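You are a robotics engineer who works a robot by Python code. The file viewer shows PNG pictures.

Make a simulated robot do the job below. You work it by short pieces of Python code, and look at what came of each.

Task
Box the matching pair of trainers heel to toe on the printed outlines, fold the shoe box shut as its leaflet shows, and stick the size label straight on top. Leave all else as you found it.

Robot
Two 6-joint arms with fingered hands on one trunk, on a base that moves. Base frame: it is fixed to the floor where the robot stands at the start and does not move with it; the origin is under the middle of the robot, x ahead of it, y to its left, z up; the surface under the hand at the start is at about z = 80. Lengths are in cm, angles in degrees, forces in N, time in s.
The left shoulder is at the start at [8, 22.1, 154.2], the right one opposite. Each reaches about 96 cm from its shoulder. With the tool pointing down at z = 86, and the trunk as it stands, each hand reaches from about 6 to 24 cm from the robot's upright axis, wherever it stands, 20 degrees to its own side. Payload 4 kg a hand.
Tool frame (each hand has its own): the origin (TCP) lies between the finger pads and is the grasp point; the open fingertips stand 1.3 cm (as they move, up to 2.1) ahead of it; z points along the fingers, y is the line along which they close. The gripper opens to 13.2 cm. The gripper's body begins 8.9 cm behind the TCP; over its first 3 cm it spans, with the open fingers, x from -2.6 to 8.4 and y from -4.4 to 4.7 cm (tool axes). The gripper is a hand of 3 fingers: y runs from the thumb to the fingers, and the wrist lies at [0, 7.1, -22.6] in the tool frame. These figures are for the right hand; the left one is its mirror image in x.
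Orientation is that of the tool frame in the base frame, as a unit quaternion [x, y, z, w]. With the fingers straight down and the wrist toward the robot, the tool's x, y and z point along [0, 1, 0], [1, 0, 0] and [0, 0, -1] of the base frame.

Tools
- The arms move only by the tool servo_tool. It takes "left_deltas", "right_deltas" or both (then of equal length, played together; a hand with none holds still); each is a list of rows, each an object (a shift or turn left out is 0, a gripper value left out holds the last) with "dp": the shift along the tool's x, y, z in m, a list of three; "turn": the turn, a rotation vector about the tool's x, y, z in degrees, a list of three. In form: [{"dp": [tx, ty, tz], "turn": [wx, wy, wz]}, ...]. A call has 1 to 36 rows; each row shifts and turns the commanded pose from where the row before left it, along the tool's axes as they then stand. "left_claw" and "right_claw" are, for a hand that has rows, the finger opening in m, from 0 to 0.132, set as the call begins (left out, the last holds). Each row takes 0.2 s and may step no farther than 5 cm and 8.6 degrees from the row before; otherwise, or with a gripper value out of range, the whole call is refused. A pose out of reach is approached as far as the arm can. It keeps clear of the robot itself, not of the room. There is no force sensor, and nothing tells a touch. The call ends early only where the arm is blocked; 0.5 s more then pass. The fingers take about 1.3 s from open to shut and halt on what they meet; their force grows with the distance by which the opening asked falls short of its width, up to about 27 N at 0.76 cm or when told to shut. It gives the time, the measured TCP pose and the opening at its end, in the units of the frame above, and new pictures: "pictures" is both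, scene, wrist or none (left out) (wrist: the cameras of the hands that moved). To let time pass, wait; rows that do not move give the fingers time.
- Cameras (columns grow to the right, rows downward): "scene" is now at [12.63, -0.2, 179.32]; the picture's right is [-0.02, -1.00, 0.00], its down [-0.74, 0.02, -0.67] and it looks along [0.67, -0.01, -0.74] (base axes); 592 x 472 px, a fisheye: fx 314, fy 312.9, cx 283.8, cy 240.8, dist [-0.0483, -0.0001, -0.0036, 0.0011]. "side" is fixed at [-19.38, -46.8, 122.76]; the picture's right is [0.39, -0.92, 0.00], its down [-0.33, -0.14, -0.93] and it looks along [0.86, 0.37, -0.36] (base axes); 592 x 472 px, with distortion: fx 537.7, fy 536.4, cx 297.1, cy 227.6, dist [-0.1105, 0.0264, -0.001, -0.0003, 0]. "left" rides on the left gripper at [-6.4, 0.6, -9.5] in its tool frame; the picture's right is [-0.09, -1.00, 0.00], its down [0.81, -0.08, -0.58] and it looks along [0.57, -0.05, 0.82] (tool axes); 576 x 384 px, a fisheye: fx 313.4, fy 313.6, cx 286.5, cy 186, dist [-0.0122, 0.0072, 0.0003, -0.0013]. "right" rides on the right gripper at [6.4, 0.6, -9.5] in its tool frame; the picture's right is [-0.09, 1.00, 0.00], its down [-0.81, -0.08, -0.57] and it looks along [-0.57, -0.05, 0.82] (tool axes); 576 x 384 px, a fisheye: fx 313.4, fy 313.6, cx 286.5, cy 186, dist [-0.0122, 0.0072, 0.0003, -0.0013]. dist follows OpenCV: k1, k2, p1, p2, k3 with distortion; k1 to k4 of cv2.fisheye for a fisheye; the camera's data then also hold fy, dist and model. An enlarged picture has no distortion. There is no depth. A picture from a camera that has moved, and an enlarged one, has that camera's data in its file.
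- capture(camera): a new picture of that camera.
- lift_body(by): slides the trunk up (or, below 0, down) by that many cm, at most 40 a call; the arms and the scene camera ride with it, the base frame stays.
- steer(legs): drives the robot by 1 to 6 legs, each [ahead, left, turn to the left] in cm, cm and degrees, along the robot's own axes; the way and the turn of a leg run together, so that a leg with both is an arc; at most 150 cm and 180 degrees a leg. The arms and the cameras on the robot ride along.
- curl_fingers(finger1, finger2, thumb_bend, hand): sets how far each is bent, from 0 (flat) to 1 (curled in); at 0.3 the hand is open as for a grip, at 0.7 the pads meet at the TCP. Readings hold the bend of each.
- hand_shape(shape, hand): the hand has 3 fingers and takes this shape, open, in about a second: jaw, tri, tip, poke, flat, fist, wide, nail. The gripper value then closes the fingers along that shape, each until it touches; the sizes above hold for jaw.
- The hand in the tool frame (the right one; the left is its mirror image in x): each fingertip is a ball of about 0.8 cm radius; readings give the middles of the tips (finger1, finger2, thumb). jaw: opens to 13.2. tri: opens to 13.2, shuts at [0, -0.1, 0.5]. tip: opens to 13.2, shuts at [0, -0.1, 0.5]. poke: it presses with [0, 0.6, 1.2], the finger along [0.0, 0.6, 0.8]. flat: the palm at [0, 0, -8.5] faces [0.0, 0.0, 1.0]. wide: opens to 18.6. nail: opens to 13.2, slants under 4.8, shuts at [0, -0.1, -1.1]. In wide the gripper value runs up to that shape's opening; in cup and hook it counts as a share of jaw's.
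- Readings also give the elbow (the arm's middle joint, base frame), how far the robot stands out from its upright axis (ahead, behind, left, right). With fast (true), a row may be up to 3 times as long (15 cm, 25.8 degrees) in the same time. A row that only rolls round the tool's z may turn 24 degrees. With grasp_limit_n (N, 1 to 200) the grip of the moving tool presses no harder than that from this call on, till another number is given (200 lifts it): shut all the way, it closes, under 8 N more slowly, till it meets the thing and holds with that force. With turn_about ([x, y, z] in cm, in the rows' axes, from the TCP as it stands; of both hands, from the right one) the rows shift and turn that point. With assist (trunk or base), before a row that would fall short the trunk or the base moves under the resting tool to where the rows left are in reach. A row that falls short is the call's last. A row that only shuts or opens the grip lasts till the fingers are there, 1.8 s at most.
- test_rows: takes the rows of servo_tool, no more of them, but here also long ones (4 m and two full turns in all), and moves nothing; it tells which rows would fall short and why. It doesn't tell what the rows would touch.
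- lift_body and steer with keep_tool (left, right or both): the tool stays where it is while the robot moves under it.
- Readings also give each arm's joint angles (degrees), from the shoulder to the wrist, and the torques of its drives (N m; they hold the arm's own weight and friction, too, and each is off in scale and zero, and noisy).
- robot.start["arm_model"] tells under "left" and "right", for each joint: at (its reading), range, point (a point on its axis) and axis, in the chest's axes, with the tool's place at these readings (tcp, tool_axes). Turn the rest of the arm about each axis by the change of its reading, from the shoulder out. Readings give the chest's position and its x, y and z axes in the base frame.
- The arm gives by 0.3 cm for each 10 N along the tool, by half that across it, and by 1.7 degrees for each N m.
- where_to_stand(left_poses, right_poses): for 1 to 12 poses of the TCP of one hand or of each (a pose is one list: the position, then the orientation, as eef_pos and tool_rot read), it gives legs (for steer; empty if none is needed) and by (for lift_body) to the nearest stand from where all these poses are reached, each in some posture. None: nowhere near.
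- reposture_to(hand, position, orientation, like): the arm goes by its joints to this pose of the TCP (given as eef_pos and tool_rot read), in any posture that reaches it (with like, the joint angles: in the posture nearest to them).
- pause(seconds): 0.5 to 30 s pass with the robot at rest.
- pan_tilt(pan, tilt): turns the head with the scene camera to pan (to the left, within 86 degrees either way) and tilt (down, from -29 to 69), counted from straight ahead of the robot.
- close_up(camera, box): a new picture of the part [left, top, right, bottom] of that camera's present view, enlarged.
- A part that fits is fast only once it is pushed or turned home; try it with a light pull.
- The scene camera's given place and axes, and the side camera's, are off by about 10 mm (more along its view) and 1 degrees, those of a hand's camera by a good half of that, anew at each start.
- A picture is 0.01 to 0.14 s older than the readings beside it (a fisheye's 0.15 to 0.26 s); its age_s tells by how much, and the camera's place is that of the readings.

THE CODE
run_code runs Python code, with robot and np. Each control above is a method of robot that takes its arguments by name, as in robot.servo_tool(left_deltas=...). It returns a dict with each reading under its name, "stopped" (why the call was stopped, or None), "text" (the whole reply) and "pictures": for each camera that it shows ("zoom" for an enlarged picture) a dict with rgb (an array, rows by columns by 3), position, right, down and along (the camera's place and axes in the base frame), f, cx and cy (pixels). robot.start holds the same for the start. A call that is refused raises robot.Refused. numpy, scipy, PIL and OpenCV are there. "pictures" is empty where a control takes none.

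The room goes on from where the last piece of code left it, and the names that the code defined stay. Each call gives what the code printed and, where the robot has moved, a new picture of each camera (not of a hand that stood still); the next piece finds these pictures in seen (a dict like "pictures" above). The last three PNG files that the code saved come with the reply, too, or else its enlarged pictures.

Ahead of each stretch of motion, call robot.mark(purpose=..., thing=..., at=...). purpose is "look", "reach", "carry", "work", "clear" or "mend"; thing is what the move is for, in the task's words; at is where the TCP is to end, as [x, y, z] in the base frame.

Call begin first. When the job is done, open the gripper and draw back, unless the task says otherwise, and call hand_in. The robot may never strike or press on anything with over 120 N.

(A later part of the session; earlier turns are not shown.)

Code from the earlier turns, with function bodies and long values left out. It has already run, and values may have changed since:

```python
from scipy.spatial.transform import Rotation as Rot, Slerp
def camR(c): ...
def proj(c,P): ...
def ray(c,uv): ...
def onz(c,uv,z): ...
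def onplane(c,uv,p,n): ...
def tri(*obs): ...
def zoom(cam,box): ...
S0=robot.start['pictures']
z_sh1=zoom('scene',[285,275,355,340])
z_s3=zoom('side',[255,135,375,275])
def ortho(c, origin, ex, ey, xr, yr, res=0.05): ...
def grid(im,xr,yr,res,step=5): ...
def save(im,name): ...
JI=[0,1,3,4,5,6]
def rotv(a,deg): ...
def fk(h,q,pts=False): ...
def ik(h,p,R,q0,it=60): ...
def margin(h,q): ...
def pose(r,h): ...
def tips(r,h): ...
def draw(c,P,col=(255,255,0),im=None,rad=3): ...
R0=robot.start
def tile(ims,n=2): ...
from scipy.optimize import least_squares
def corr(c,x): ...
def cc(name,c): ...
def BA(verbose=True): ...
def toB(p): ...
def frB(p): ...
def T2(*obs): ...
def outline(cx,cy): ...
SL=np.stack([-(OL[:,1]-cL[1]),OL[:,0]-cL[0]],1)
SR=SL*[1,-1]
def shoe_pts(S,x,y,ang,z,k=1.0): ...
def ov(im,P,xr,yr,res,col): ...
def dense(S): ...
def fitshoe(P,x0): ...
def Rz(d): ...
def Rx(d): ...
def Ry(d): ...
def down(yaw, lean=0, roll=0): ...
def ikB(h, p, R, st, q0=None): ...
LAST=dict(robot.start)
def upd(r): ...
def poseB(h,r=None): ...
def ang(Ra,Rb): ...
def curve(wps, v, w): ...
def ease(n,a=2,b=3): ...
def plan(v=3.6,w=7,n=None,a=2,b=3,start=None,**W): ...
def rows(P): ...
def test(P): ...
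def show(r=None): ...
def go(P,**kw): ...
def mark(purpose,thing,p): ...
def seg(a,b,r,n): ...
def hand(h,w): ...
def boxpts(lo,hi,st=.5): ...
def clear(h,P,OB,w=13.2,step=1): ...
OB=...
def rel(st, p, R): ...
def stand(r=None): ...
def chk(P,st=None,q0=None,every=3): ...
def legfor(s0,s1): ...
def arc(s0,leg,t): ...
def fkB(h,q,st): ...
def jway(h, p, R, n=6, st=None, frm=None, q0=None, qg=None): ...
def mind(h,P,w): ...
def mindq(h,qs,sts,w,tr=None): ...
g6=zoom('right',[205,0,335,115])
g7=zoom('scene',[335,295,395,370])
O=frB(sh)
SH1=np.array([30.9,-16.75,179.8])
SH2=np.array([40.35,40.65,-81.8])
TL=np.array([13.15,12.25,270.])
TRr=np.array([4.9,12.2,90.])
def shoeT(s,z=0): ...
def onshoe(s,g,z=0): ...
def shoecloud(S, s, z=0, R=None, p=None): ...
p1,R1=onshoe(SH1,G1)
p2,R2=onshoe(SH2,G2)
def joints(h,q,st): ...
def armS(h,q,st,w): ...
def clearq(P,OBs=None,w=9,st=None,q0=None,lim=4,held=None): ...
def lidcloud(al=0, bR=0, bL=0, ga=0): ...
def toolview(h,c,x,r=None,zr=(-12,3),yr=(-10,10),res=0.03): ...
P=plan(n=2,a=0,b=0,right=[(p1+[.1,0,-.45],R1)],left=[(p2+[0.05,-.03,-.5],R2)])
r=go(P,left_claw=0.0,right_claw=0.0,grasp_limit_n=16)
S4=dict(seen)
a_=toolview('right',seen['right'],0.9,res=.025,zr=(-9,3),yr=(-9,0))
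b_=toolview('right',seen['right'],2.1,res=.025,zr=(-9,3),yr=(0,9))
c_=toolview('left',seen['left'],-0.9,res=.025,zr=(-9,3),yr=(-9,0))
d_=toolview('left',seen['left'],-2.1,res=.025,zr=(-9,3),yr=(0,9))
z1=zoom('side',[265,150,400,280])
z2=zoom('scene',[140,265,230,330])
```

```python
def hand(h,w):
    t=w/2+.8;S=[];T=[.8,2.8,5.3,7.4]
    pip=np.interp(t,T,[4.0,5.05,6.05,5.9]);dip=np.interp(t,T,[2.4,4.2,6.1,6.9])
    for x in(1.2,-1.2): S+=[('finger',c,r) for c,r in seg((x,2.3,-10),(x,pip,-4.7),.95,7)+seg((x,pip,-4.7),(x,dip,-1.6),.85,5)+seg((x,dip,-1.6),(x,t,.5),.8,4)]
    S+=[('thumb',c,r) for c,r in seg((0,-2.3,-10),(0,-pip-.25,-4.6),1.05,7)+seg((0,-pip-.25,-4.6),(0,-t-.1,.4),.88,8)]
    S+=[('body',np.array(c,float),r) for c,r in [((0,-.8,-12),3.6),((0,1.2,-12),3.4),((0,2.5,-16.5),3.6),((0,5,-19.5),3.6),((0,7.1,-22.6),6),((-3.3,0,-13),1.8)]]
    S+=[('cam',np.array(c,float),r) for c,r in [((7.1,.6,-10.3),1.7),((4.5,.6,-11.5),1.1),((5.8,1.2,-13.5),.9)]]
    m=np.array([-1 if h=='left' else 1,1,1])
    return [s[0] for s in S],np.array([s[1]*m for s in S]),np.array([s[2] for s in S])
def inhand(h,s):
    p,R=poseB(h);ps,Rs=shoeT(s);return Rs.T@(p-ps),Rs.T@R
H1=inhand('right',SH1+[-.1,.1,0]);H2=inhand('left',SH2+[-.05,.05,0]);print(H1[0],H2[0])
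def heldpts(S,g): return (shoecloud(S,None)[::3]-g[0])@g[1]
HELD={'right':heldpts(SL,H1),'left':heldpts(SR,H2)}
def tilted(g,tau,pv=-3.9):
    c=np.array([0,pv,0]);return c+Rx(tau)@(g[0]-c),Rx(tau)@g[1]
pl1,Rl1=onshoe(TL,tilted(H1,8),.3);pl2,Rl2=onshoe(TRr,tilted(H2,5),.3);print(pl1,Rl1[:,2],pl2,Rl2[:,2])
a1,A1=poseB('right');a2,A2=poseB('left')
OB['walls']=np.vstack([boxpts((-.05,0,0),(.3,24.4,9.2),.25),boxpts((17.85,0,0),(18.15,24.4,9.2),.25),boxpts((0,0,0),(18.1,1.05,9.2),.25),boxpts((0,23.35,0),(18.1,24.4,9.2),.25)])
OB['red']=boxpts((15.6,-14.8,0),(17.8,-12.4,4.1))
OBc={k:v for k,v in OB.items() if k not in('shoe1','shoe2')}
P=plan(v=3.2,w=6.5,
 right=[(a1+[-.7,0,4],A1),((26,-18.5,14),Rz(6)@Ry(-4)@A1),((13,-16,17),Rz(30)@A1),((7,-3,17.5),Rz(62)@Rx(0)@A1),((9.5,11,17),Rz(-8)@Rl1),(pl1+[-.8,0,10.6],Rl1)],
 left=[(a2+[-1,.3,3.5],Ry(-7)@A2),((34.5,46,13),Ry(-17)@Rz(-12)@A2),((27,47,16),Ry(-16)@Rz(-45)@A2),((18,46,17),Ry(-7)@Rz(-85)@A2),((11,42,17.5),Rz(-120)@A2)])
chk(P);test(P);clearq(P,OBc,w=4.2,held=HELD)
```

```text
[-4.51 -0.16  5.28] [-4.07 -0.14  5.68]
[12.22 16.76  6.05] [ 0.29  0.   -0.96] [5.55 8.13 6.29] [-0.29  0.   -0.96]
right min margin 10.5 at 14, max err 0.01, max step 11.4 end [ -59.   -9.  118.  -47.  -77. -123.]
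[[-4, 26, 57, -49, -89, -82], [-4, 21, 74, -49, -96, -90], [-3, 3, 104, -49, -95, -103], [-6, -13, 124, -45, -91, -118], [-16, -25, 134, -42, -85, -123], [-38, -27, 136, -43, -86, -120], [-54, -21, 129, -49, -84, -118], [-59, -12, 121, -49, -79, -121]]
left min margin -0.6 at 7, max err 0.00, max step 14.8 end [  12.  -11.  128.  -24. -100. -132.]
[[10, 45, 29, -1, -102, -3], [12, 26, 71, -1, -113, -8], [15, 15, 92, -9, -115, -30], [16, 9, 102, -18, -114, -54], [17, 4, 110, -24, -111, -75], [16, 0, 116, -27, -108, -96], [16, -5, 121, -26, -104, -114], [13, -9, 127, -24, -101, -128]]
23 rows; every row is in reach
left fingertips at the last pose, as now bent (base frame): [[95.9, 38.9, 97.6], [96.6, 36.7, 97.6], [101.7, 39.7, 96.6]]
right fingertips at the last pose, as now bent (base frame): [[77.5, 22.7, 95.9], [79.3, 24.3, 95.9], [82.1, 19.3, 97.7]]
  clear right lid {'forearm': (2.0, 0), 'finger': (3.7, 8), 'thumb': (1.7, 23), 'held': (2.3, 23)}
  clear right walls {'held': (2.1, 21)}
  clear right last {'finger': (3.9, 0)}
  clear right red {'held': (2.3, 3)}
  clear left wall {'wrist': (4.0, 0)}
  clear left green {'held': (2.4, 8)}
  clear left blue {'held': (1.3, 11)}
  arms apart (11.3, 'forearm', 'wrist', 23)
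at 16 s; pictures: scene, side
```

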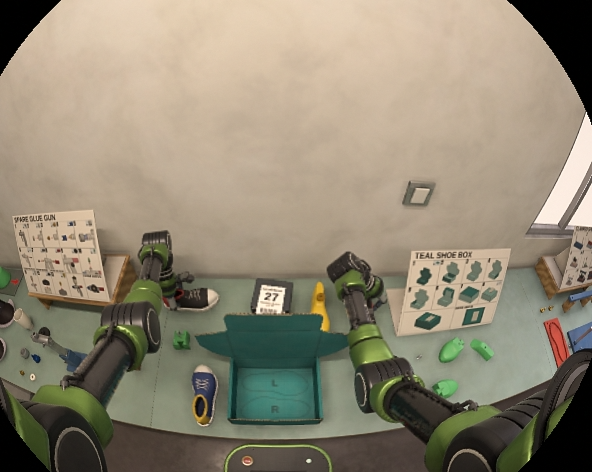

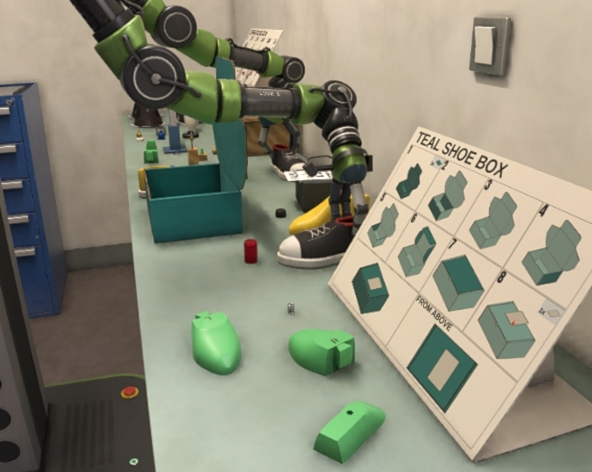

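```python
P=plan(v=3.2,w=6.5,
 right=[(a1+[-.5,0,4],A1),((27.5,-18.5,14.5),Rz(5)@Ry(-2)@A1),((13,-16,18),Rz(30)@A1),((7,-3,18.3),Rz(62)@A1),((9.3,11,18),Rz(-8)@Rl1),(pl1+[-.8,0,11.2],Rl1)],
 left=[(a2+[-.8,.3,3.5],Ry(-8)@A2),((35.5,46,14.5),Ry(-23)@Rz(-12)@A2),((28,48,20.5),Ry(-22)@Rz(-48)@A2),((19,47,20.5),Ry(-10)@Rz(-88)@A2),((12,42,19),Rz(-122)@A2)])
chk(P);clearq(P,OBc,w=4.2,held=HELD)
r=robot.test_rows(**{h+'_deltas':rows(P[h]) for h in P});print(r['text'][:200])
if 'every row is in reach' in r['text']:
    mark('carry','matching pair of trainers',P['right'][-1][0])
    go(P)
```

```text
right min margin 9.4 at 15, max err 0.01, max step 10.0 end [ -59.   -9.  119.  -47.  -78. -124.]
[[-4, 26, 57, -49, -89, -82], [-4, 22, 71, -49, -96, -90], [-3, 8, 99, -49, -98, -103], [-5, -8, 121, -47, -94, -116], [-10, -20, 133, -43, -87, -124], [-29, -27, 138, -42, -86, -122], [-46, -24, 135, -45, -87, -120], [-58, -17, 127, -50, -84, -119], [-59, -10, 120, -47, -78, -124]]
left min margin 0.1 at 9, max err 0.00, max step 14.3 end [  11.   -8.  128.  -23. -102. -134.]
[[10, 45, 29, -1, -102, -3], [12, 26, 69, 0, -112, -6], [15, 15, 92, -5, -111, -23], [17, 12, 104, -13, -115, -47], [18, 7, 113, -20, -111, -68], [18, 3, 117, -24, -109, -89], [18, 0, 122, -26, -107, -108], [16, -4, 126, -25, -104, -124], [12, -8, 128, -23, -102, -133]]
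  clear right lid {'forearm': (2.0, 0), 'finger': (3.7, 9), 'thumb': (1.7, 25), 'held': (2.3, 25)}
  clear right walls {'held': (2.9, 23)}
  clear right last {'finger': (3.9, 0)}
  clear right red {'held': (2.8, 3)}
  clear left wall {'wrist': (4.0, 0)}
  arms apart (11.1, 'forearm', 'wrist', 25)
every row is in reach
left fingertips at the last pose, as now bent (base frame): [[96.5, 38.2, 99.1], [97.2, 35.9, 99.1], [102.3, 38.8, 98.1]]
right fingertips at the last pose, as now bent (base fra
left p [11.93 42.08 18.96] y [-0.4  -0.89  0.21] z [-0.09 -0.19 -0.98] w 3.86 q [  12.   -8.    0.  129.  -23. -102. -134.]
right p [11.26 16.81 17.44] y [-0.96  0.01 -0.28] z [ 0.28  0.   -0.96] w 3.71 q [ -59.   -9.    0.  120.  -47.  -79. -125.]
t 22.1 stopped None chest [-25.83  11.86  66.03]
right err [-0.16  0.05  0.19] 0.64
left err [-0.07  0.08 -0.04] 0.1
at 22 s; pictures: scene, right, left, side
```

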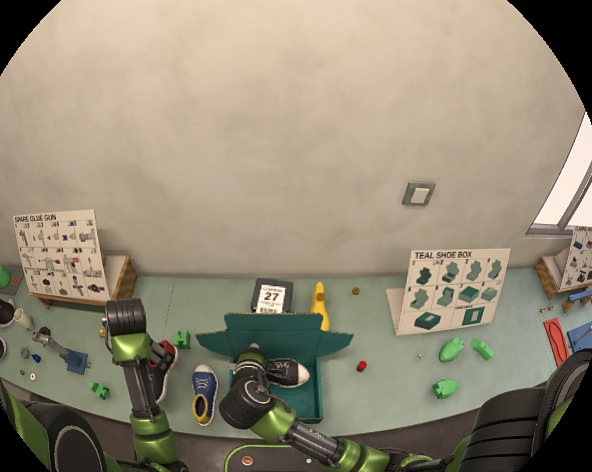

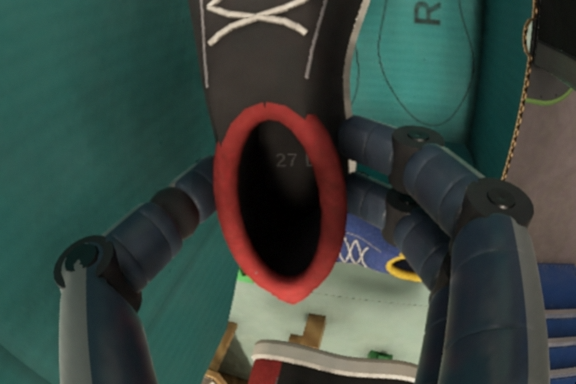

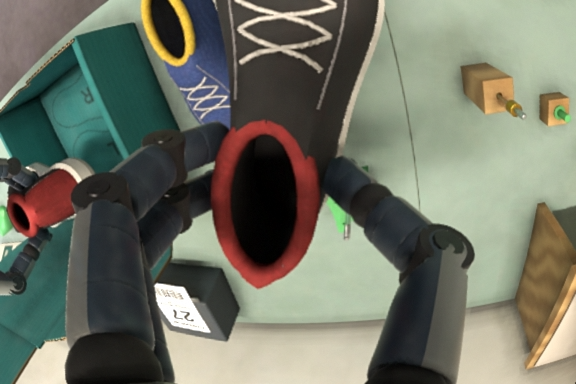

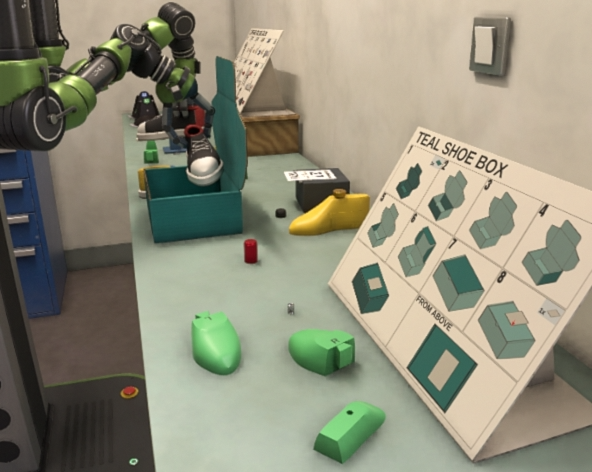

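```python
S5=dict(seen);R5=dict(LAST)
def shoe_from_hand(h,g,r=None):
    p,R=poseB(h,r);Rs=R@g[1].T;return p-Rs@g[0],Rs
def sole(S,ps,Rs,z=1.7): return frB(ps+np.c_[S,np.full(len(S),z)]@Rs.T)
z1=zoom('side',[125,95,255,200]);z2=zoom('scene',[230,335,325,410]);z3=zoom('left',[0,130,130,300]);z4=zoom('scene',[130,330,200,410])
sa=sole(SL,*shoe_from_hand('right',H1));sb=sole(SR,*shoe_from_hand('left',H2));sab=np.vstack([sa,sb])
save(tile([draw(cc('side',z1),sab,rad=1),draw(cc('scene',z2),sa,rad=1)]),'a.png')
save(tile([draw(cc('left',z3),sa,rad=1),draw(cc('scene',z4),sb,rad=1)]),'b.png')
z5=zoom('right',[170,0,400,310]);z6=zoom('left',[180,0,400,300]);save(tile([z5['rgb'],z6['rgb']]),'c.png')
```

```text
at 22 s; pictures: a.png, b.png, c.png
```

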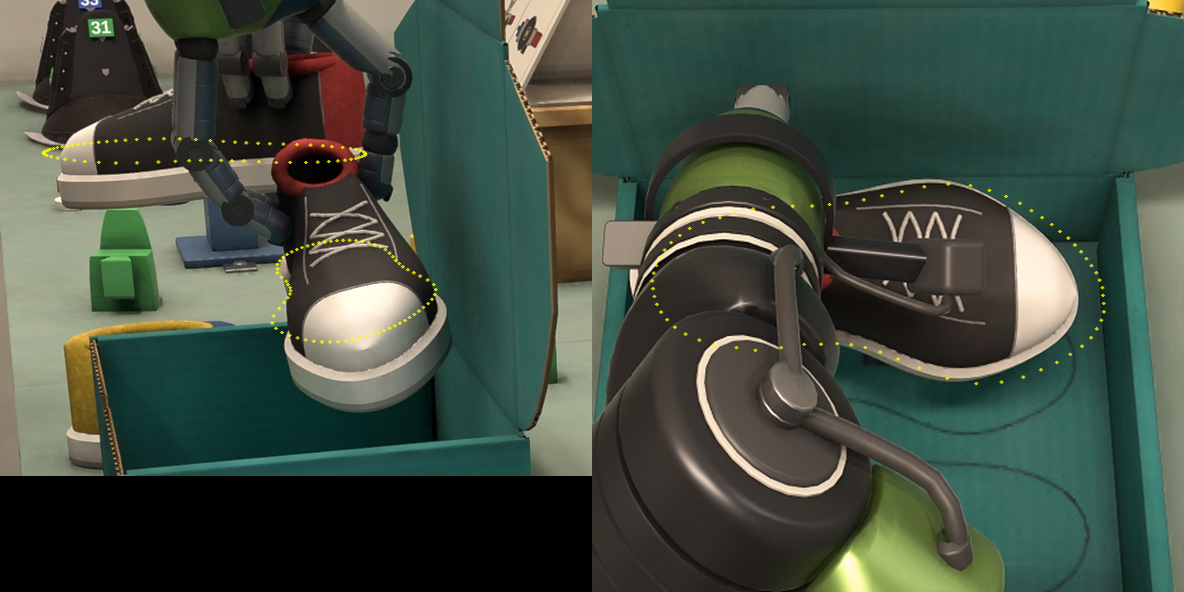

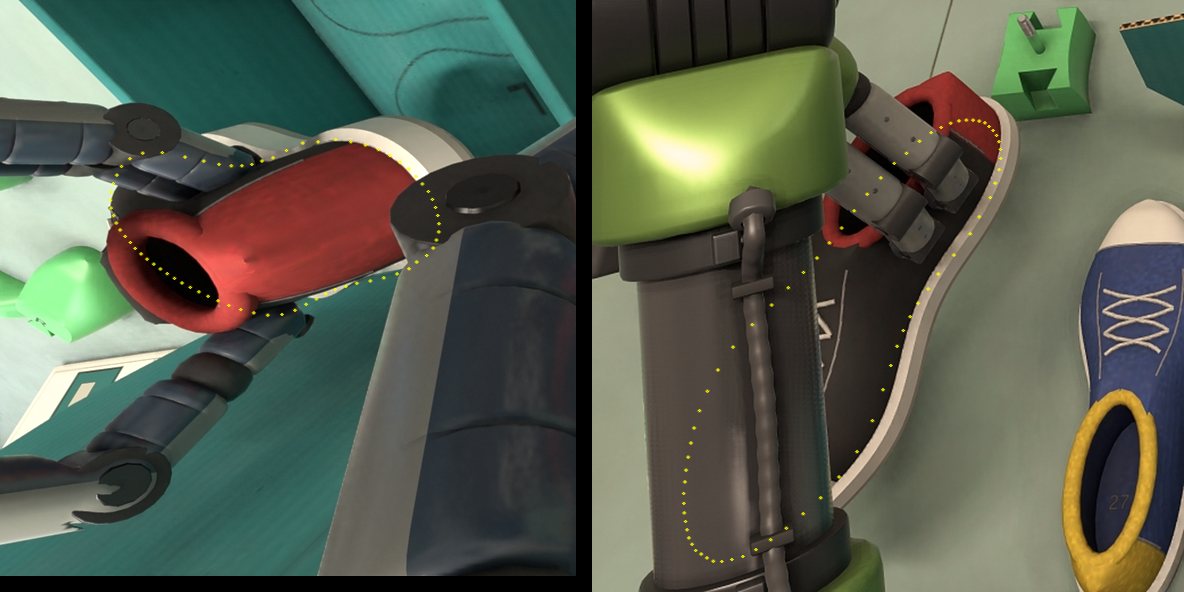

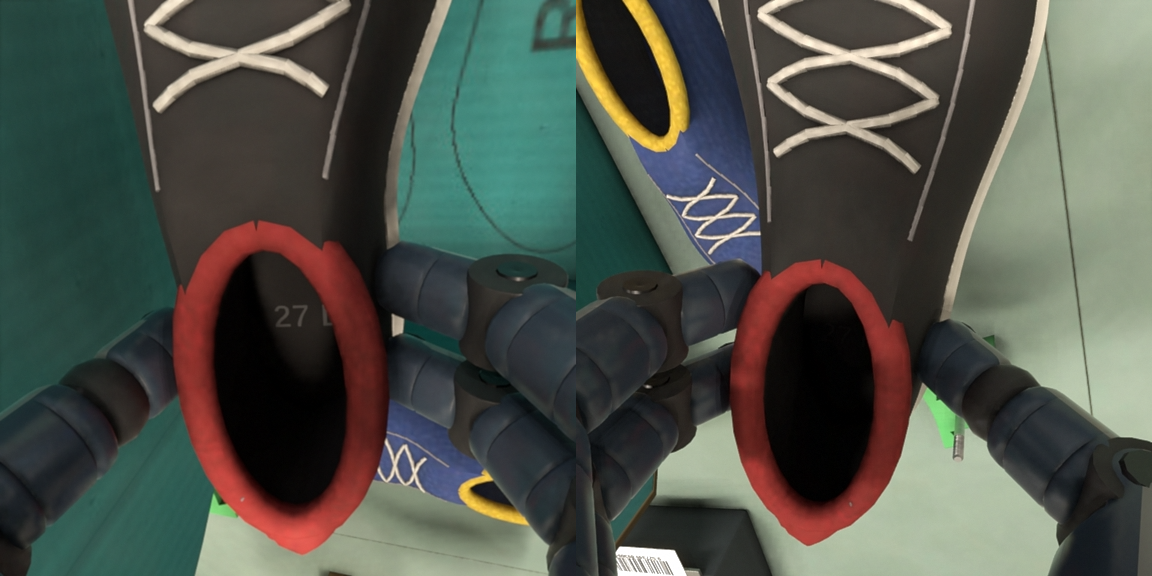

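```python
def inshoe(s,*obs):
    p,e=T2(*obs);ps,Rs=shoeT(s);q=Rs.T@(p-ps);print(q,e);return q
s4=S4['right']
ML={}
ML['heel']=inshoe(SH1,('right',g6,(459,535)),('right',s4,(296,296)),('scene',z_sh1,(424,141)))
ML['slit']=inshoe(SH1,('right',g6,(353,313)),('right',s4,(262,119)))
ML['stL']=inshoe(SH1,('right',g6,(275,319)),('right',s4,(203,99)),('scene',z_sh1,(330,267)))
ML['stR']=inshoe(SH1,('right',g6,(388,266)),('right',s4,(305,92)),('scene',z_sh1,(287,229)))
ML['laL']=inshoe(SH1,('right',g6,(254,262)),('right',s4,(203,52)),('scene',z_sh1,(310,285)))
ML['laR']=inshoe(SH1,('right',g6,(366,206)),('right',s4,(303,42)),('scene',z_sh1,(270,249)))
ML['capL']=inshoe(SH1,('scene',z_sh1,(233,419)),('side',z_s3,(248,418)))
ML['capR']=Rz(SH1[2]).T@(toB(onz(cc('scene',g7),(202,419),O[2]+1.85))-shoeT(SH1)[0]);print(ML['capR'])
ML['st2L']=inshoe(SH1,('right',g6,(135,35)),('scene',z_sh1,(248,363)),('side',z_s3,(270,359)))
ML['la2L']=inshoe(SH1,('right',g6,(169,89)),('scene',z_sh1,(261,343)),('side',z_s3,(287,346)))
def pnp(M,obs,ps,Rs):
    def res(x):
        R=Rs@Rot.from_rotvec(x[3:]).as_matrix();o=[]
        for n,c,k,uv in obs:
            c=cc(n,c);P=frB(ps+x[:3]+R@M[k]);d=ray(c,uv);v=P-c['position'];o.append(camR(c)[:2]@(v-d*(v@d)))
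        return np.concatenate(o)
    s=least_squares(res,np.zeros(6),loss='soft_l1',f_scale=.15);x=s.x
    print('res',np.round(np.linalg.norm(s.fun.reshape(-1,2),axis=1),2),'shift',x[:3],'turn',np.degrees(x[3:]))
    return ps+x[:3],Rs@Rot.from_rotvec(x[3:]).as_matrix()
o1=[('right',z5,k,uv) for k,uv in dict(slit=(256,223),heel=(303,553),stL=(157,189),stR=(326,177),laL=(158,108),laR=(325,92)).items()]
o1+=[('scene',z2,'capR',(420,357)),('scene',z2,'st2L',(390,213)),('side',z1,'capR',(304,358)),('side',z1,'laL',(360,203)),('side',z1,'laR',(311,215))]
psA,RsA=pnp(ML,o1,*shoe_from_hand('right',H1))
MR={k.replace('L','x').replace('R','L').replace('x','R'):v*[1,-1,1] for k,v in ML.items()}
o2=[('left',z6,k,uv) for k,uv in dict(slit=(247,262),heel=(232,544),stL=(193,221),stR=(334,239),laL=(200,154),laR=(341,169)).items()]
o2+=[('side',z1,'capL',(97,174))]
psB,RsB=pnp(MR,o2,*shoe_from_hand('left',H2))
sa=sole(SL,psA,RsA,1.8);sb=sole(SR,psB,RsB,1.8);sab=np.vstack([sa,sb])
save(tile([draw(cc('side',z1),sab,rad=1),draw(cc('scene',z2),sa,rad=1)]),'a.png')
save(tile([draw(cc('left',z3),sa,rad=1),draw(cc('scene',z4),sb,rad=1)]),'b.png')
```

```text
[-9.61 -0.3   6.63] [0.11 0.12 0.03]
[-1.77  0.02  6.4 ] [0.04 0.04]
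[-0.87  1.57  6.73] [0.14 0.08 0.08]
[-0.85 -1.24  6.73] [0.12 0.09 0.06]
[0.36 1.47 6.35] [0.13 0.07 0.07]
[ 0.32 -1.22  6.18] [0.1  0.08 0.02]
[6.1  2.46 1.85] [0.03 0.03]
[ 6.12 -3.09  1.85]
[4.79 1.88 4.84] [0.06 0.05 0.05]
[3.82 1.71 5.37] [0.07 0.03 0.09]
res [0.18 0.08 0.05 0.07 0.09 0.09 0.05 0.34 0.16 0.09 0.35] shift [ 0.22  0.62 -0.72] turn [1.33 7.09 1.17]
res [0.23 0.03 0.03 0.07 0.07 0.08 0.09] shift [ 0.42  0.29 -0.22] turn [-5.55  4.83  3.29]
at 22 s; pictures: a.png, b.png
```

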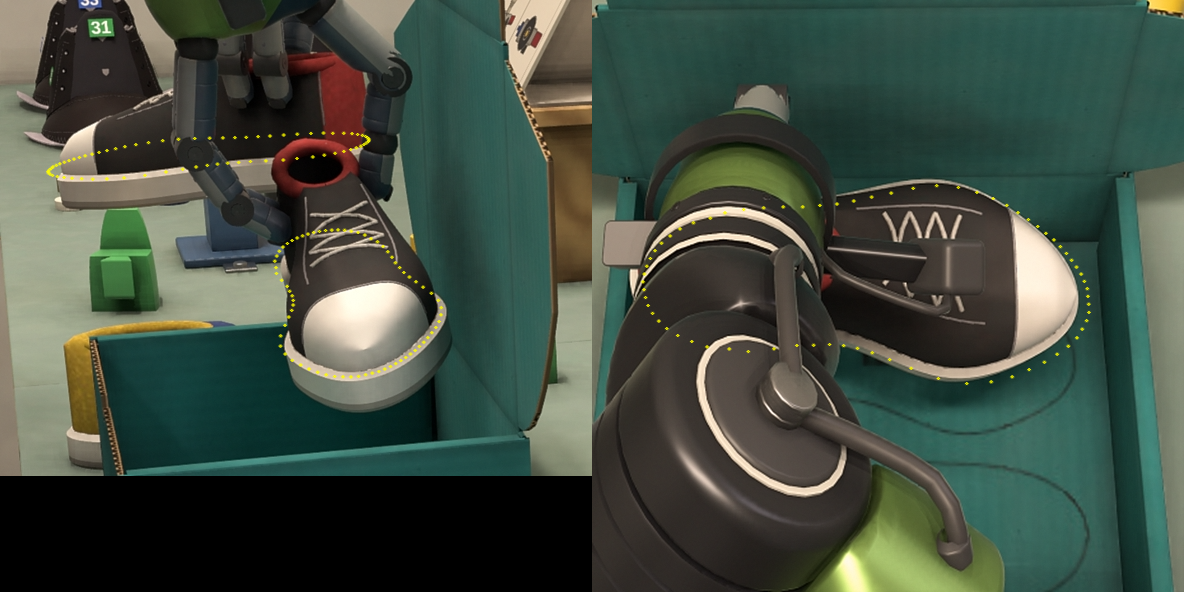

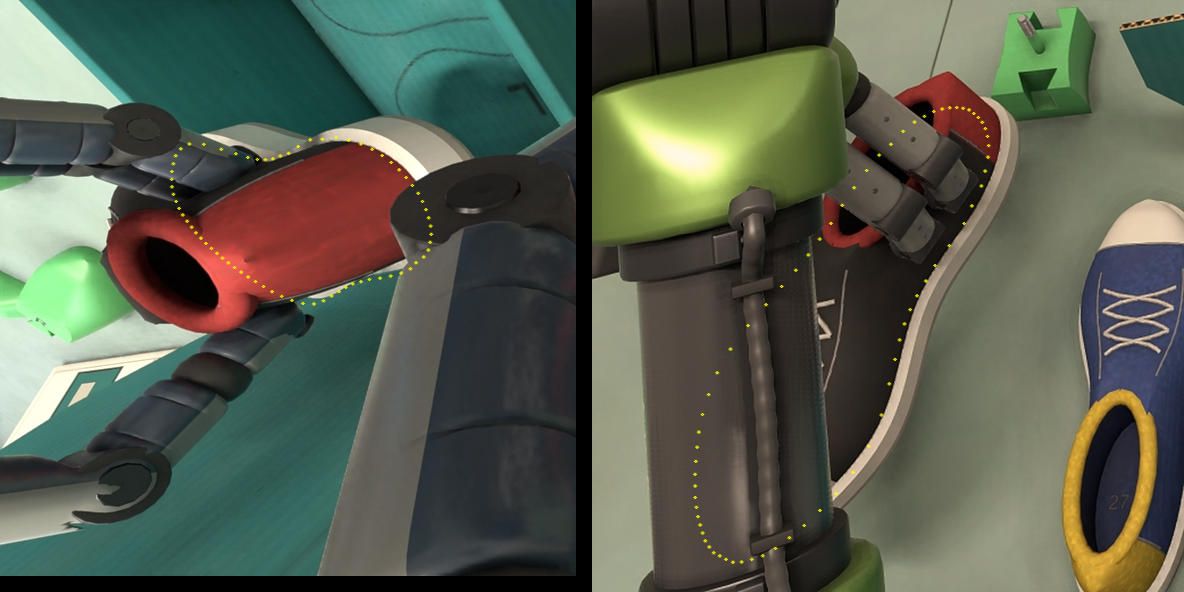

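```python
olL=frB(shoe_pts(SL,*TL,.3));olR=frB(shoe_pts(SR,*TRr,.3))
rim=frB(np.array([[0,0,9.2],[18.1,0,9.2],[18.1,24.4,9.2],[0,24.4,9.2],[18.1,1.05,9.2],[0,1.05,9.2]]))
z7=zoom('scene',[222,335,332,432])
save(draw(cc('scene',z7),rim,(255,0,0),draw(cc('scene',z7),np.vstack([olL,olR]),rad=1)),'a.png')
z8=zoom('right',[330,0,576,200])
save(tile([draw(cc('right',z8),rim,(255,0,0),draw(cc('right',z8),np.vstack([olL,olR]),rad=1)),draw(cc('left',z3),rim,(255,0,0),draw(cc('left',z3),np.vstack([olL,olR]),rad=1))]),'b.png')
save(draw(cc('side',z1),rim,(255,0,0)),'c.png')
```

```text
at 22 s; pictures: a.png, b.png, c.png
```

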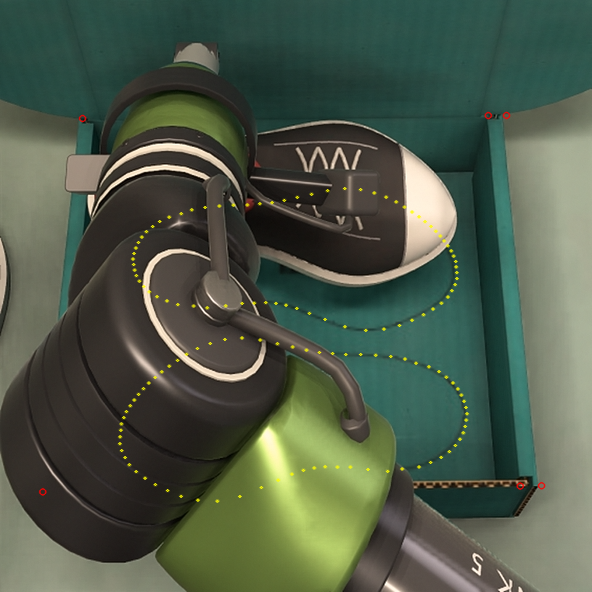

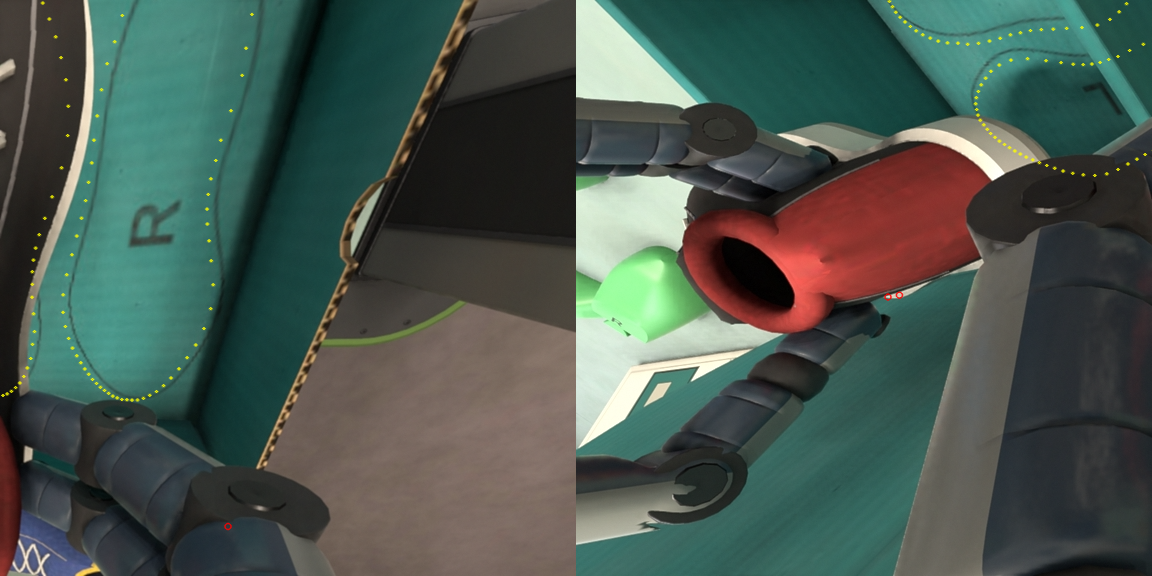

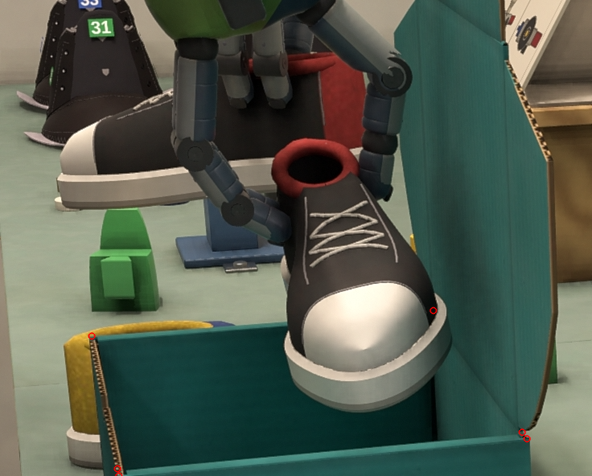

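```python
p,R=poseB('right');H1n=(RsA.T@(p-psA),RsA.T@R);print(H1n[0])
HELD['right']=heldpts(SL,H1n)
pl1,Rl1=onshoe(TL+[-.25,-.25,0],tilted(H1n,8),.3);print(pl1,Rl1[:,2],Rl1[:,1])
P=plan(v=2.2,w=4,b=3,right=[(pl1+[-.3,0,6],Rl1),(pl1,Rl1)])
chk(P);clearq(P,{k:OB[k] for k in('walls','lid')},w=3.8,held=HELD)
mark('carry','left trainer',pl1)
r=go(P);print(r['right_fingertips'])
z7=zoom('scene',[222,335,332,432]);z1=zoom('side',[125,95,255,245])
save(tile([draw(cc('scene',z7),np.vstack([olL,olR]),rad=1),z1['rgb']]),'a.png')
```

```text
[-4.61 -0.06  5.5 ]
[12.04 16.61  6.28] [ 0.27 -0.12 -0.96] [-0.96  0.   -0.27]
right min margin 27.8 at 0, max err 0.00, max step 4.5 end [ -60.   -6.   98.  -52.  -72. -114.]
[[-59, -9, 119, -46, -78, -125], [-60, -6, 110, -50, -79, -123], [-60, -6, 101, -52, -73, -116]]
  clear right walls {'held': (1.4, 4), 'thumb': (1.6, 8)}
  clear right lid {'thumb': (1.0, 7), 'held': (2.2, 3)}
left p [11.93 42.08 18.94] y [-0.4  -0.89  0.21] z [-0.09 -0.19 -0.98] w 3.88 q [  12.   -8.    0.  129.  -23. -102. -134.]
right p [11.97 16.62  6.15] y [-0.96 -0.   -0.27] z [ 0.27 -0.12 -0.96] w 3.72 q [ -60.   -6.    0.   98.  -53.  -72. -114.]
t 24.5 stopped None chest [-25.83  11.87  66.03]
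right err [-0.07  0.01 -0.13] 0.4
[[1.17, 2.48, 0.47], [-1.16, 2.42, 0.49], [0.02, -2.82, 0.42]]
at 25 s; pictures: scene, right, side, a.png
```

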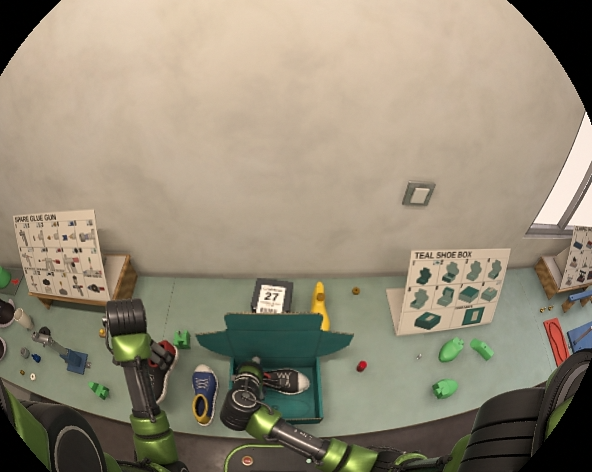

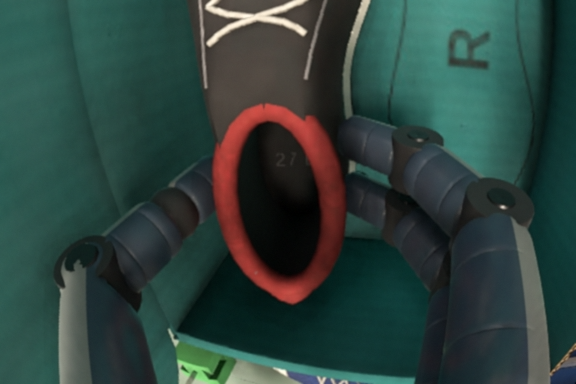

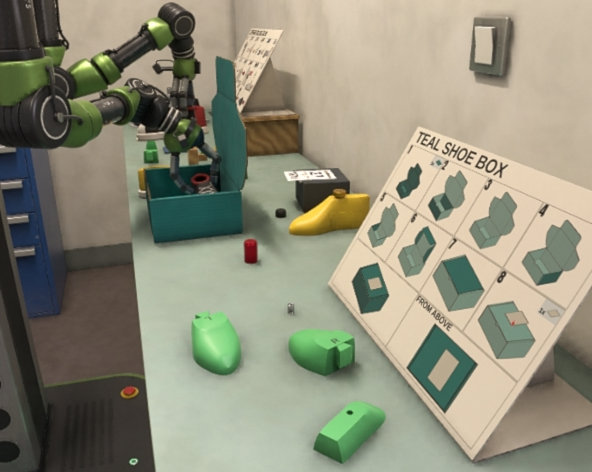

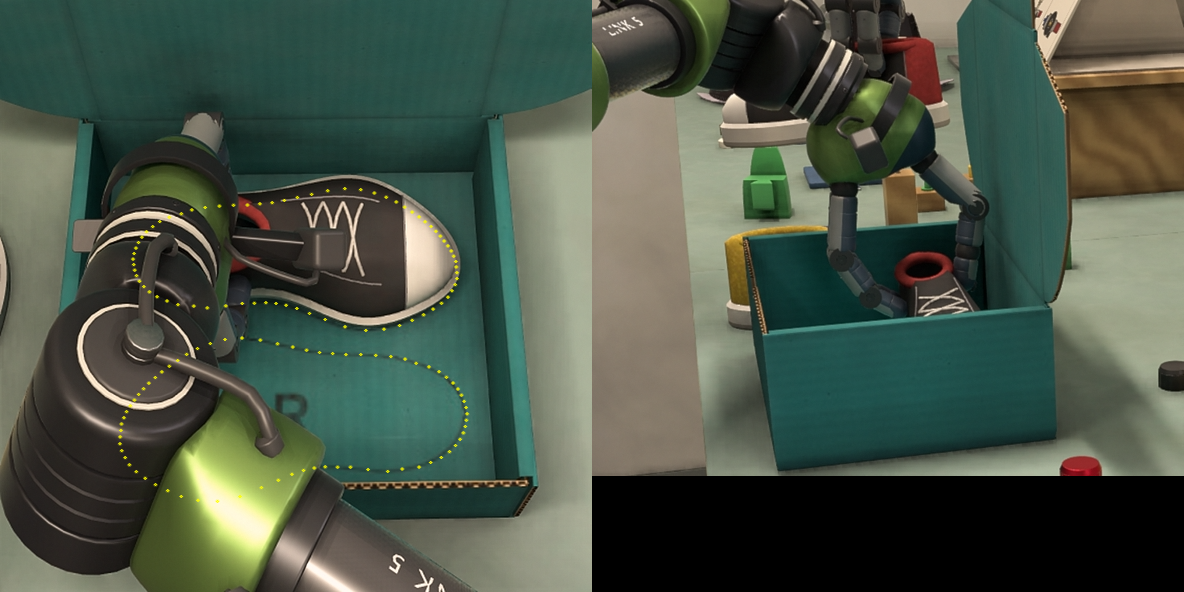

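```python
def look(zdir,yhint):
    z=np.array(zdir,float);z/=np.linalg.norm(z);y=np.array(yhint,float);y-=z*(y@z);y/=np.linalg.norm(y)
    return np.array([np.cross(y,z),y,z]).T
def cat(*Ps):
    return {h:sum([P[h][1:] for P in Ps[1:]],list(Ps[0][h])) for h in Ps[0]}
def ends(P): return {h:P[h][-1] for h in P}
def hold(pose_,n): return [pose_]*(n+1)
a1,A1=poseB('right');a2,A2=poseB('left')
b1=a1+[-.1,0,-.25]
Pa={'right':[(a1,A1),(b1,A1),(b1,A1),(b1,A1),(b1,A1)]}
mark('clear','left trainer',b1)
r=go(Pa,right_claw=0.066)
a1,A1=poseB('right')
Rw=look((.5,.35,-.8),(-1,.35,0))
hov2=pl2+[.5,0,11.5]
P=plan(v=3.4,w=6.5,right=[(a1+[0,0,4],A1),((10.5,13,17),A1),((9,-2,22),look((.4,.1,-.9),(-1,.15,0))),((9,-13,24),Rw)],
   left=[((11,41,19),Rz(-6)@A2),((8,32,19),Rz(35)@Rl2),((6,19,18.5),Rz(10)@Rl2),(hov2,Rl2)])
OBc['shoe1']=shoecloud(SL,TL,.3)
chk(P);clearq(P,OBc,w={'left':3.9,'right':6.6},held={'left':HELD['left']});test(P)
```

```text
left p [11.92 42.07 18.94] y [-0.4  -0.89  0.21] z [-0.09 -0.19 -0.98] w 3.88 q [  12.   -8.    0.  129.  -23. -102. -134.]
right p [12.06 16.44  5.95] y [-0.96 -0.   -0.27] z [ 0.27 -0.12 -0.95] w 6.52 q [ -60.   -6.    0.   98.  -53.  -72. -114.]
t 25.7 stopped None chest [-25.84  11.86  66.03]
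right err [ 0.19 -0.19  0.05] 0.16
right min margin -15.4 at 15, max err 0.01, max step 27.7 end [  35.  -41.  145.   39.  -50. -187.]
[[-60, -6, 97, -53, -71, -114], [-60, -7, 109, -51, -78, -122], [-56, -15, 127, -48, -81, -130], [-39, -35, 142, -43, -61, -124], [9, -44, 146, 8, -38, -164], [35, -41, 145, 39, -50, -187]]
left min margin 12.6 at 0, max err 0.01, max step 7.3 end [ -47.   -1.  119.  -17. -102. -139.]
[[12, -8, 128, -23, -102, -134], [8, -12, 132, -20, -100, -141], [-4, -14, 134, -15, -102, -146], [-25, -13, 132, -15, -102, -145], [-41, -5, 124, -16, -102, -141], [-47, -1, 119, -17, -102, -139]]
  clear right lid {'thumb': (0.5, 2)}
  clear right walls {'thumb': (0.7, 0)}
  clear right shoe1 {'finger': (1.8, 0), 'thumb': (-0.0, 0)}
  clear left lid {'thumb': (4.0, 7)}
  clear left walls {'held': (3.0, 13)}
  arms apart (9.1, 'forearm', 'wrist', 3)
15 rows; right hand would fall short: row 13, 14, 15 (row 13: the arm would meet the robot's body; short by 2.2 cm and 5.0 degrees; no clear posture reaches the last pose from here; it does with the base 7.1 cm ahead and 7.1 to the left; it does with the tool turned by [-10.0, 7.0, -9.0] degrees about the base axes; with assist the robot looks for a place from which the rows are in reach)
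left fingertips at the last pose, as now bent (base frame): [[69.4, 22.8, 98.2], [67.5, 21.2, 98.1], [71.8, 18.1, 96.8]]
right fingertips at the last pose, as now bent (base frame): [[54.8, 7.1, 102.2], [56.7, 7.8, 103.4], [57.2, -0.2, 105.3]]
at 26 s; pictures: scene, right, side
```

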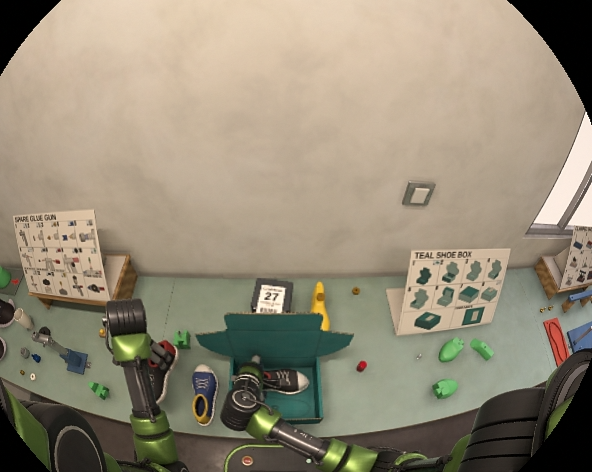

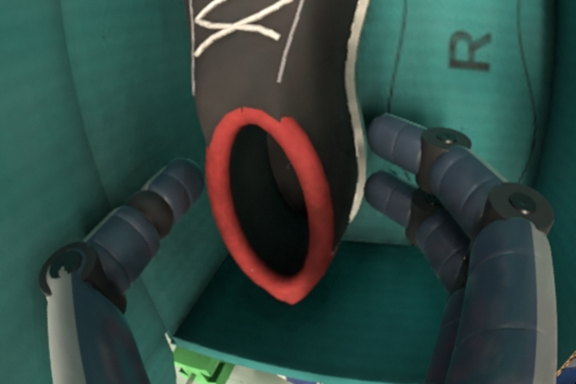

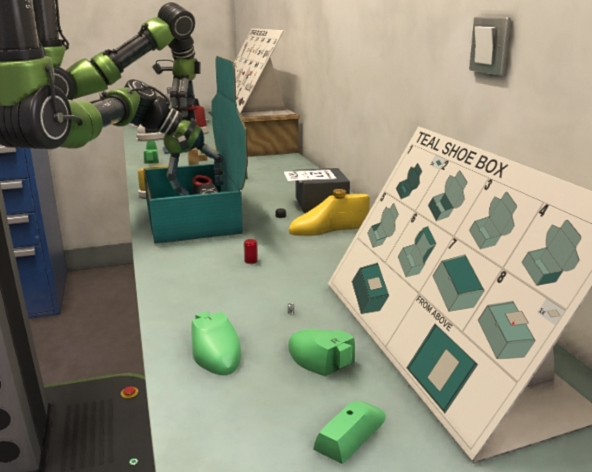

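```python
HG=np.array([17.8,0,9.0]);YC={'right':1.15,'left':23.3};SG={'right':-1,'left':1}
def flap(h,beta,hy,psi,al=0,w=6.5,s=12.5,back=0,off=0,pitch=None):
    sg=SG[h];b=np.radians(beta);y=np.radians(hy);ps=np.radians(psi)
    d=np.array([-np.sin(b),sg*np.cos(b),0]);n=np.array([np.cos(b),sg*np.sin(b),0])
    dh=np.array([-np.sin(y),sg*np.cos(y),0]);nh=np.array([np.cos(y),sg*np.sin(y),0]);u=np.array([0,0,1.])
    z=-(np.cos(ps)*dh+np.sin(ps)*u);R=np.array([np.cross(nh,z),nh,z]).T
    p=d*w+u*s+n*off-z*(.45+back);A=Ry(-al)
    return HG+[0,YC[h],0]+A@p,A@R
for st in [(-40,12.2,0,158.5),(-44,12.2,0,158.5),(-48,12.2,0,158.5),(-48,12.2,0,154),(-52,12.2,0,150),(-54,12.2,0,146.3),(-58,12.2,0,146.3)]:
    print(st)
    for h0,psi in((25,35),(35,35),(35,50)):
        q=None;o=[]
        for a in [(0,h0,psi,0),(45,50,psi,0),(97,95,psi,0),(97,95,psi,45)]:
            q,e=ikB('right',*flap('right',*a),st,q if q is not None else np.array([10,30,0,40,40,-100,40.]));o.append(str(np.round(q[JI]).astype(int).tolist())+(' !%.1f'%e if e>.1 else ''))
        print('  ',h0,psi,*o)
```

```text
(-40, 12.2, 0, 158.5)
   25 35 [18, 22, 57, 52, -118, -6] [18, -2, 87, 63, -100, 15] [-15, -20, 104, 47, -32, 60] [-27, -4, 33, 170, -71, -88]
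   35 35 [19, 15, 66, 58, -112, 3] [18, -2, 87, 63, -100, 15] [-15, -20, 104, 47, -32, 60] [-27, -4, 33, 170, -71, -88]
   35 50 [14, 16, 73, 49, -115, 17] [13, 1, 92, 54, -104, 31] [-12, -15, 108, 37, -51, 80] [-26, -18, 64, 164, -43, -72]
(-44, 12.2, 0, 158.5)
   25 35 [17, 31, 42, 51, -113, -10] [16, 4, 81, 63, -98, 15] [-13, -14, 100, 48, -34, 59] [-21, 3, 23, 164, -74, -86]
   35 35 [17, 23, 55, 57, -109, 1] [16, 4, 81, 63, -98, 15] [-13, -14, 100, 48, -34, 59] [-21, 3, 23, 164, -74, -86]
   35 50 [13, 23, 62, 49, -111, 15] [11, 7, 84, 54, -103, 31] [-11, -9, 103, 38, -52, 79] [-20, -13, 60, 156, -44, -66]
(-48, 12.2, 0, 158.5)
   25 35 [16, 44, 19, 49, -106, -17] !0.8 [15, 11, 72, 63, -96, 14] [-12, -8, 94, 48, -36, 58] [-17, 9, 18, 160, -74, -85] !1.0
   35 35 [16, 32, 40, 56, -105, -4] [15, 11, 72, 63, -96, 14] [-12, -8, 94, 48, -36, 58] [-17, 10, 15, 161, -76, -85] !0.9
   35 50 [12, 32, 48, 47, -107, 11] [10, 14, 76, 53, -101, 30] [-10, -3, 97, 38, -53, 78] [-16, -8, 55, 150, -44, -62]
(-48, 12.2, 0, 154)
   25 35 [16, 37, 39, 53, -114, -6] [14, 10, 82, 64, -100, 21] [-12, -9, 103, 42, -41, 67] [-17, -4, 48, 158, -58, -78]
   35 35 [16, 28, 54, 59, -110, 5] [14, 10, 82, 64, -100, 21] [-12, -9, 103, 42, -41, 67] [-17, -4, 48, 158, -58, -78]
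   35 50 [12, 30, 59, 50, -113, 19] [10, 13, 84, 55, -105, 36] [-10, -3, 104, 35, -59, 83] [-16, -14, 71, 144, -36, -54]
(-52, 12.2, 0, 150)
   25 35 [15, 46, 29, 53, -113, -6] [13, 16, 80, 64, -101, 26] [-10, -3, 103, 38, -47, 71] [-15, -5, 59, 151, -50, -70]
   35 35 [15, 35, 50, 60, -110, 8] [13, 16, 80, 64, -101, 26] [-10, -3, 103, 38, -47, 71] [-15, -5, 59, 151, -50, -70]
   35 50 [11, 37, 53, 51, -114, 20] [10, 20, 81, 56, -107, 40] [-9, 4, 103, 34, -65, 86] [-14, -12, 78, 132, -32, -41]
(-54, 12.2, 0, 146.3)
   25 35 [14, 50, 29, 54, -115, -3] [13, 19, 81, 65, -102, 30] [-10, 1, 105, 36, -52, 76] [-13, -7, 68, 146, -44, -64]
   35 35 [14, 38, 50, 61, -112, 11] [13, 19, 81, 65, -102, 30] [-10, 1, 105, 36, -52, 76] [-13, -7, 68, 146, -44, -64]
   35 50 [11, 41, 52, 52, -115, 23] [9, 24, 81, 57, -109, 44] [-8, 8, 104, 33, -69, 89] [-13, -12, 85, 121, -28, -29]
(-58, 12.2, 0, 146.3)
   25 35 [13, 67, -5, 49, -104, -17] !2.8 [12, 82, -47, 68, -73, -29] [-9, 88, -74, 143, -52, -56] [-12, 47, -37, 156, -91, -90]
   35 35 [13, 52, 25, 58, -105, 1] [12, 26, 71, 65, -100, 28] [-9, 7, 98, 37, -52, 74] [-12, -1, 62, 145, -45, -62]
   35 50 [10, 54, 29, 49, -108, 15] [9, 31, 70, 56, -106, 41] [-8, 14, 96, 34, -68, 87] [-11, -6, 79, 118, -29, -27]
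at 26 s; pictures: none, as the robot has not moved
```

```python
stN=stand()
m=(np.array([9.5,11,18.]),A1)
qm,_=ikB('right',*m,stN,np.array(LAST['right_joint angles']))
for qb in ([14,-10,0,116,50,-100,5.],[20,-12,0,116,50,-100,5.],[24,-8,0,108,55,-100,5.]):
    print(fkB('right',np.array(qb),stN)[0])
qb=np.array([24,-12,0,112,50,-100,0.]);qc=(qm+qb)/2+[14,-12,0,12,-25,5,-25]
way=[fkB('right',(1-t)**2*qm+2*t*(1-t)*qc+t*t*qb,stN) for t in np.linspace(0,1,7)[1:]]
print(np.array([w_[0] for w_ in way]))
P=plan(v=3.6,w=7.5,right=[(a1+[0,0,4],A1),m]+way,
   left=[((11,41,19),Rz(-6)@A2),((8,32,19),Rz(35)@Rl2),((6,19,18.5),Rz(10)@Rl2),(hov2,Rl2)])
chk(P);clearq(P,OBc,w={'left':3.9,'right':6.6},held={'left':HELD['left']});test(P)
```

```text
[25.22 -3.29 21.2 ]
[24.21 -7.3  19.81]
[26.31 -9.74 18.2 ]
[[11.4   4.99 15.38]
 [12.58  1.72 13.71]
 [14.72 -0.11 13.46]
 [18.03 -2.32 14.47]
 [21.46 -5.76 15.94]
 [23.79 -9.46 17.45]]
right min margin 15.0 at 42, max err 0.00, max step 7.6 end [  24.  -12.  112.   50. -100.   -0.]
[[-60, -6, 97, -53, -71, -114], [-60, -7, 108, -51, -77, -122], [-58, -14, 125, -49, -82, -130], [-46, -16, 126, -43, -83, -120], [-35, -17, 126, -36, -85, -110], [-26, -18, 126, -29, -86, -100], [-18, -19, 125, -21, -87, -90], [-11, -19, 124, -13, -89, -79], [-4, -18, 123, -4, -90, -68], [2, -18, 122, 4, -92, -56], [8, -17, 120, 14, -94, -45], [13, -16, 118, 24, -95, -33], [17, -15, 116, 33, -97, -20], [22, -13, 113, 44, -99, -7], [24, -12, 112, 50, -100, 0]]
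left min margin 12.6 at 0, max err 0.01, max step 2.3 end [ -47.   -1.  119.  -17. -102. -139.]
[[12, -8, 128, -23, -102, -134], [11, -9, 130, -22, -101, -137], [9, -11, 131, -20, -100, -140], [6, -12, 132, -18, -100, -143], [2, -13, 133, -16, -101, -145], [-2, -14, 133, -15, -102, -146], [-8, -14, 134, -15, -102, -146], [-14, -14, 134, -14, -102, -146], [-21, -14, 133, -15, -102, -146], [-27, -12, 132, -15, -102, -145], [-33, -10, 130, -15, -102, -144], [-38, -8, 127, -16, -102, -142], [-42, -5, 124, -16, -102, -141], [-45, -2, 120, -16, -102, -140], [-47, -1, 119, -17, -102, -139]]
  clear right lid {'thumb': (-0.5, 41), 'body': (2.5, 22), 'finger': (-0.8, 28), 'cam': (2.5, 38)}
  clear right walls {'thumb': (0.7, 0)}
  clear right shoe1 {'finger': (1.8, 0), 'thumb': (-0.0, 0)}
  clear left lid {'thumb': (3.9, 20)}
  clear left walls {'held': (3.0, 35)}
  arms apart (9.2, 'forearm', 'wrist', 3)
Traceback (most recent call last):
  File "code45", line 12, in <module>
    chk(P);clearq(P,OBc,w={'left':3.9,'right':6.6},held={'left':HELD['left']});test(P)
                                                                               ~~~~^^^
  File "code18", line 39, in test
    r=robot.test_rows(**{h+'_deltas':rows(P[h]) for h in P});print(len(list(P.values())[0])-1,'rows;',r['text'])
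Refused: the rows must be a list of 1 to 36 entries
at 26 s; pictures: none, as the robot has not moved
```

```python
P=plan(v=3.6,w=7,right=[(a1+[0,0,4],A1),((10,13,16.5),A1),((7.5,-2,17.5),down(148,8)),((8,-17,17),down(105,3))],
   left=[((11,41,19),Rz(-6)@A2),((8,32,19),Rz(35)@Rl2),((6,19,18.5),Rz(10)@Rl2),(hov2,Rl2)])
chk(P);clearq(P,OBc,w={'left':3.9,'right':6.6},held={'left':HELD['left']})
r=robot.test_rows(**{h+'_deltas':rows(P[h]) for h in P});print(len(P['left']),r['text'][:300])
if 'every row is in reach' in r['text']:
    mark('carry','right trainer',hov2)
    go(P)
    z7=zoom('scene',[222,335,332,432]);z1=zoom('side',[125,95,255,245]);z6=zoom('left',[180,0,400,300]);z9=zoom('right',[330,0,576,250])
    save(tile([draw(cc('scene',z7),np.vstack([olL,olR]),rad=1),z1['rgb']]),'a.png');save(tile([z6['rgb'],z9['rgb']]),'b.png')
```

```text
right min margin 11.5 at 12, max err 0.00, max step 7.6 end [  -3.  -20.  132.  -42.  -99. -114.]
[[-60, -6, 97, -53, -71, -114], [-60, -7, 109, -51, -78, -123], [-57, -15, 125, -49, -84, -126], [-42, -23, 133, -45, -90, -119], [-25, -25, 136, -42, -92, -117], [-9, -22, 134, -41, -96, -116], [-3, -20, 132, -42, -99, -114]]
left min margin 12.6 at 0, max err 0.01, max step 5.9 end [ -47.   -1.  119.  -17. -102. -139.]
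[[12, -8, 128, -23, -102, -134], [9, -11, 131, -20, -100, -140], [0, -13, 133, -16, -101, -145], [-14, -14, 134, -14, -102, -146], [-31, -11, 131, -15, -102, -144], [-42, -5, 123, -16, -102, -141], [-47, -1, 119, -17, -102, -139]]
  clear right lid {'thumb': (0.5, 1)}
  clear right walls {'thumb': (0.7, 0)}
  clear right shoe1 {'finger': (1.8, 0), 'thumb': (-0.0, 0)}
  clear left walls {'held': (3.1, 16)}
  arms apart (6.7, 'wrist', 'wrist', 18)
19 every row is in reach
left fingertips at the last pose, as now bent (base frame): [[69.4, 22.8, 98.2], [67.6, 21.3, 98.2], [71.8, 18.2, 96.8]]
right fingertips at the last pose, as now bent (base frame): [[53.7, 5.9, 96.7], [55.7, 4.6, 96.7], [50.2, -1.6, 97.2]]
left p [ 6.01  8.15 17.63] y [-0.96  0.    0.3 ] z [-0.3   0.   -0.96] w 3.79 q [ -47.   -1.    0.  119.  -17. -102. -139.]
right p [  8.08 -17.17  16.99] y [-0.26  0.97 -0.05] z [ 0.01 -0.05 -1.  ] w 6.57 q [  -3.  -20.    0.  132.  -43.  -99. -114.]
t 30.6 stopped None chest [-25.96  11.7   66.  ]
right err [ 0.08 -0.17 -0.01] 0.34
left err [-0.04  0.02 -0.16] 0.23
at 31 s; pictures: scene, right, left, side, a.png, b.png
```

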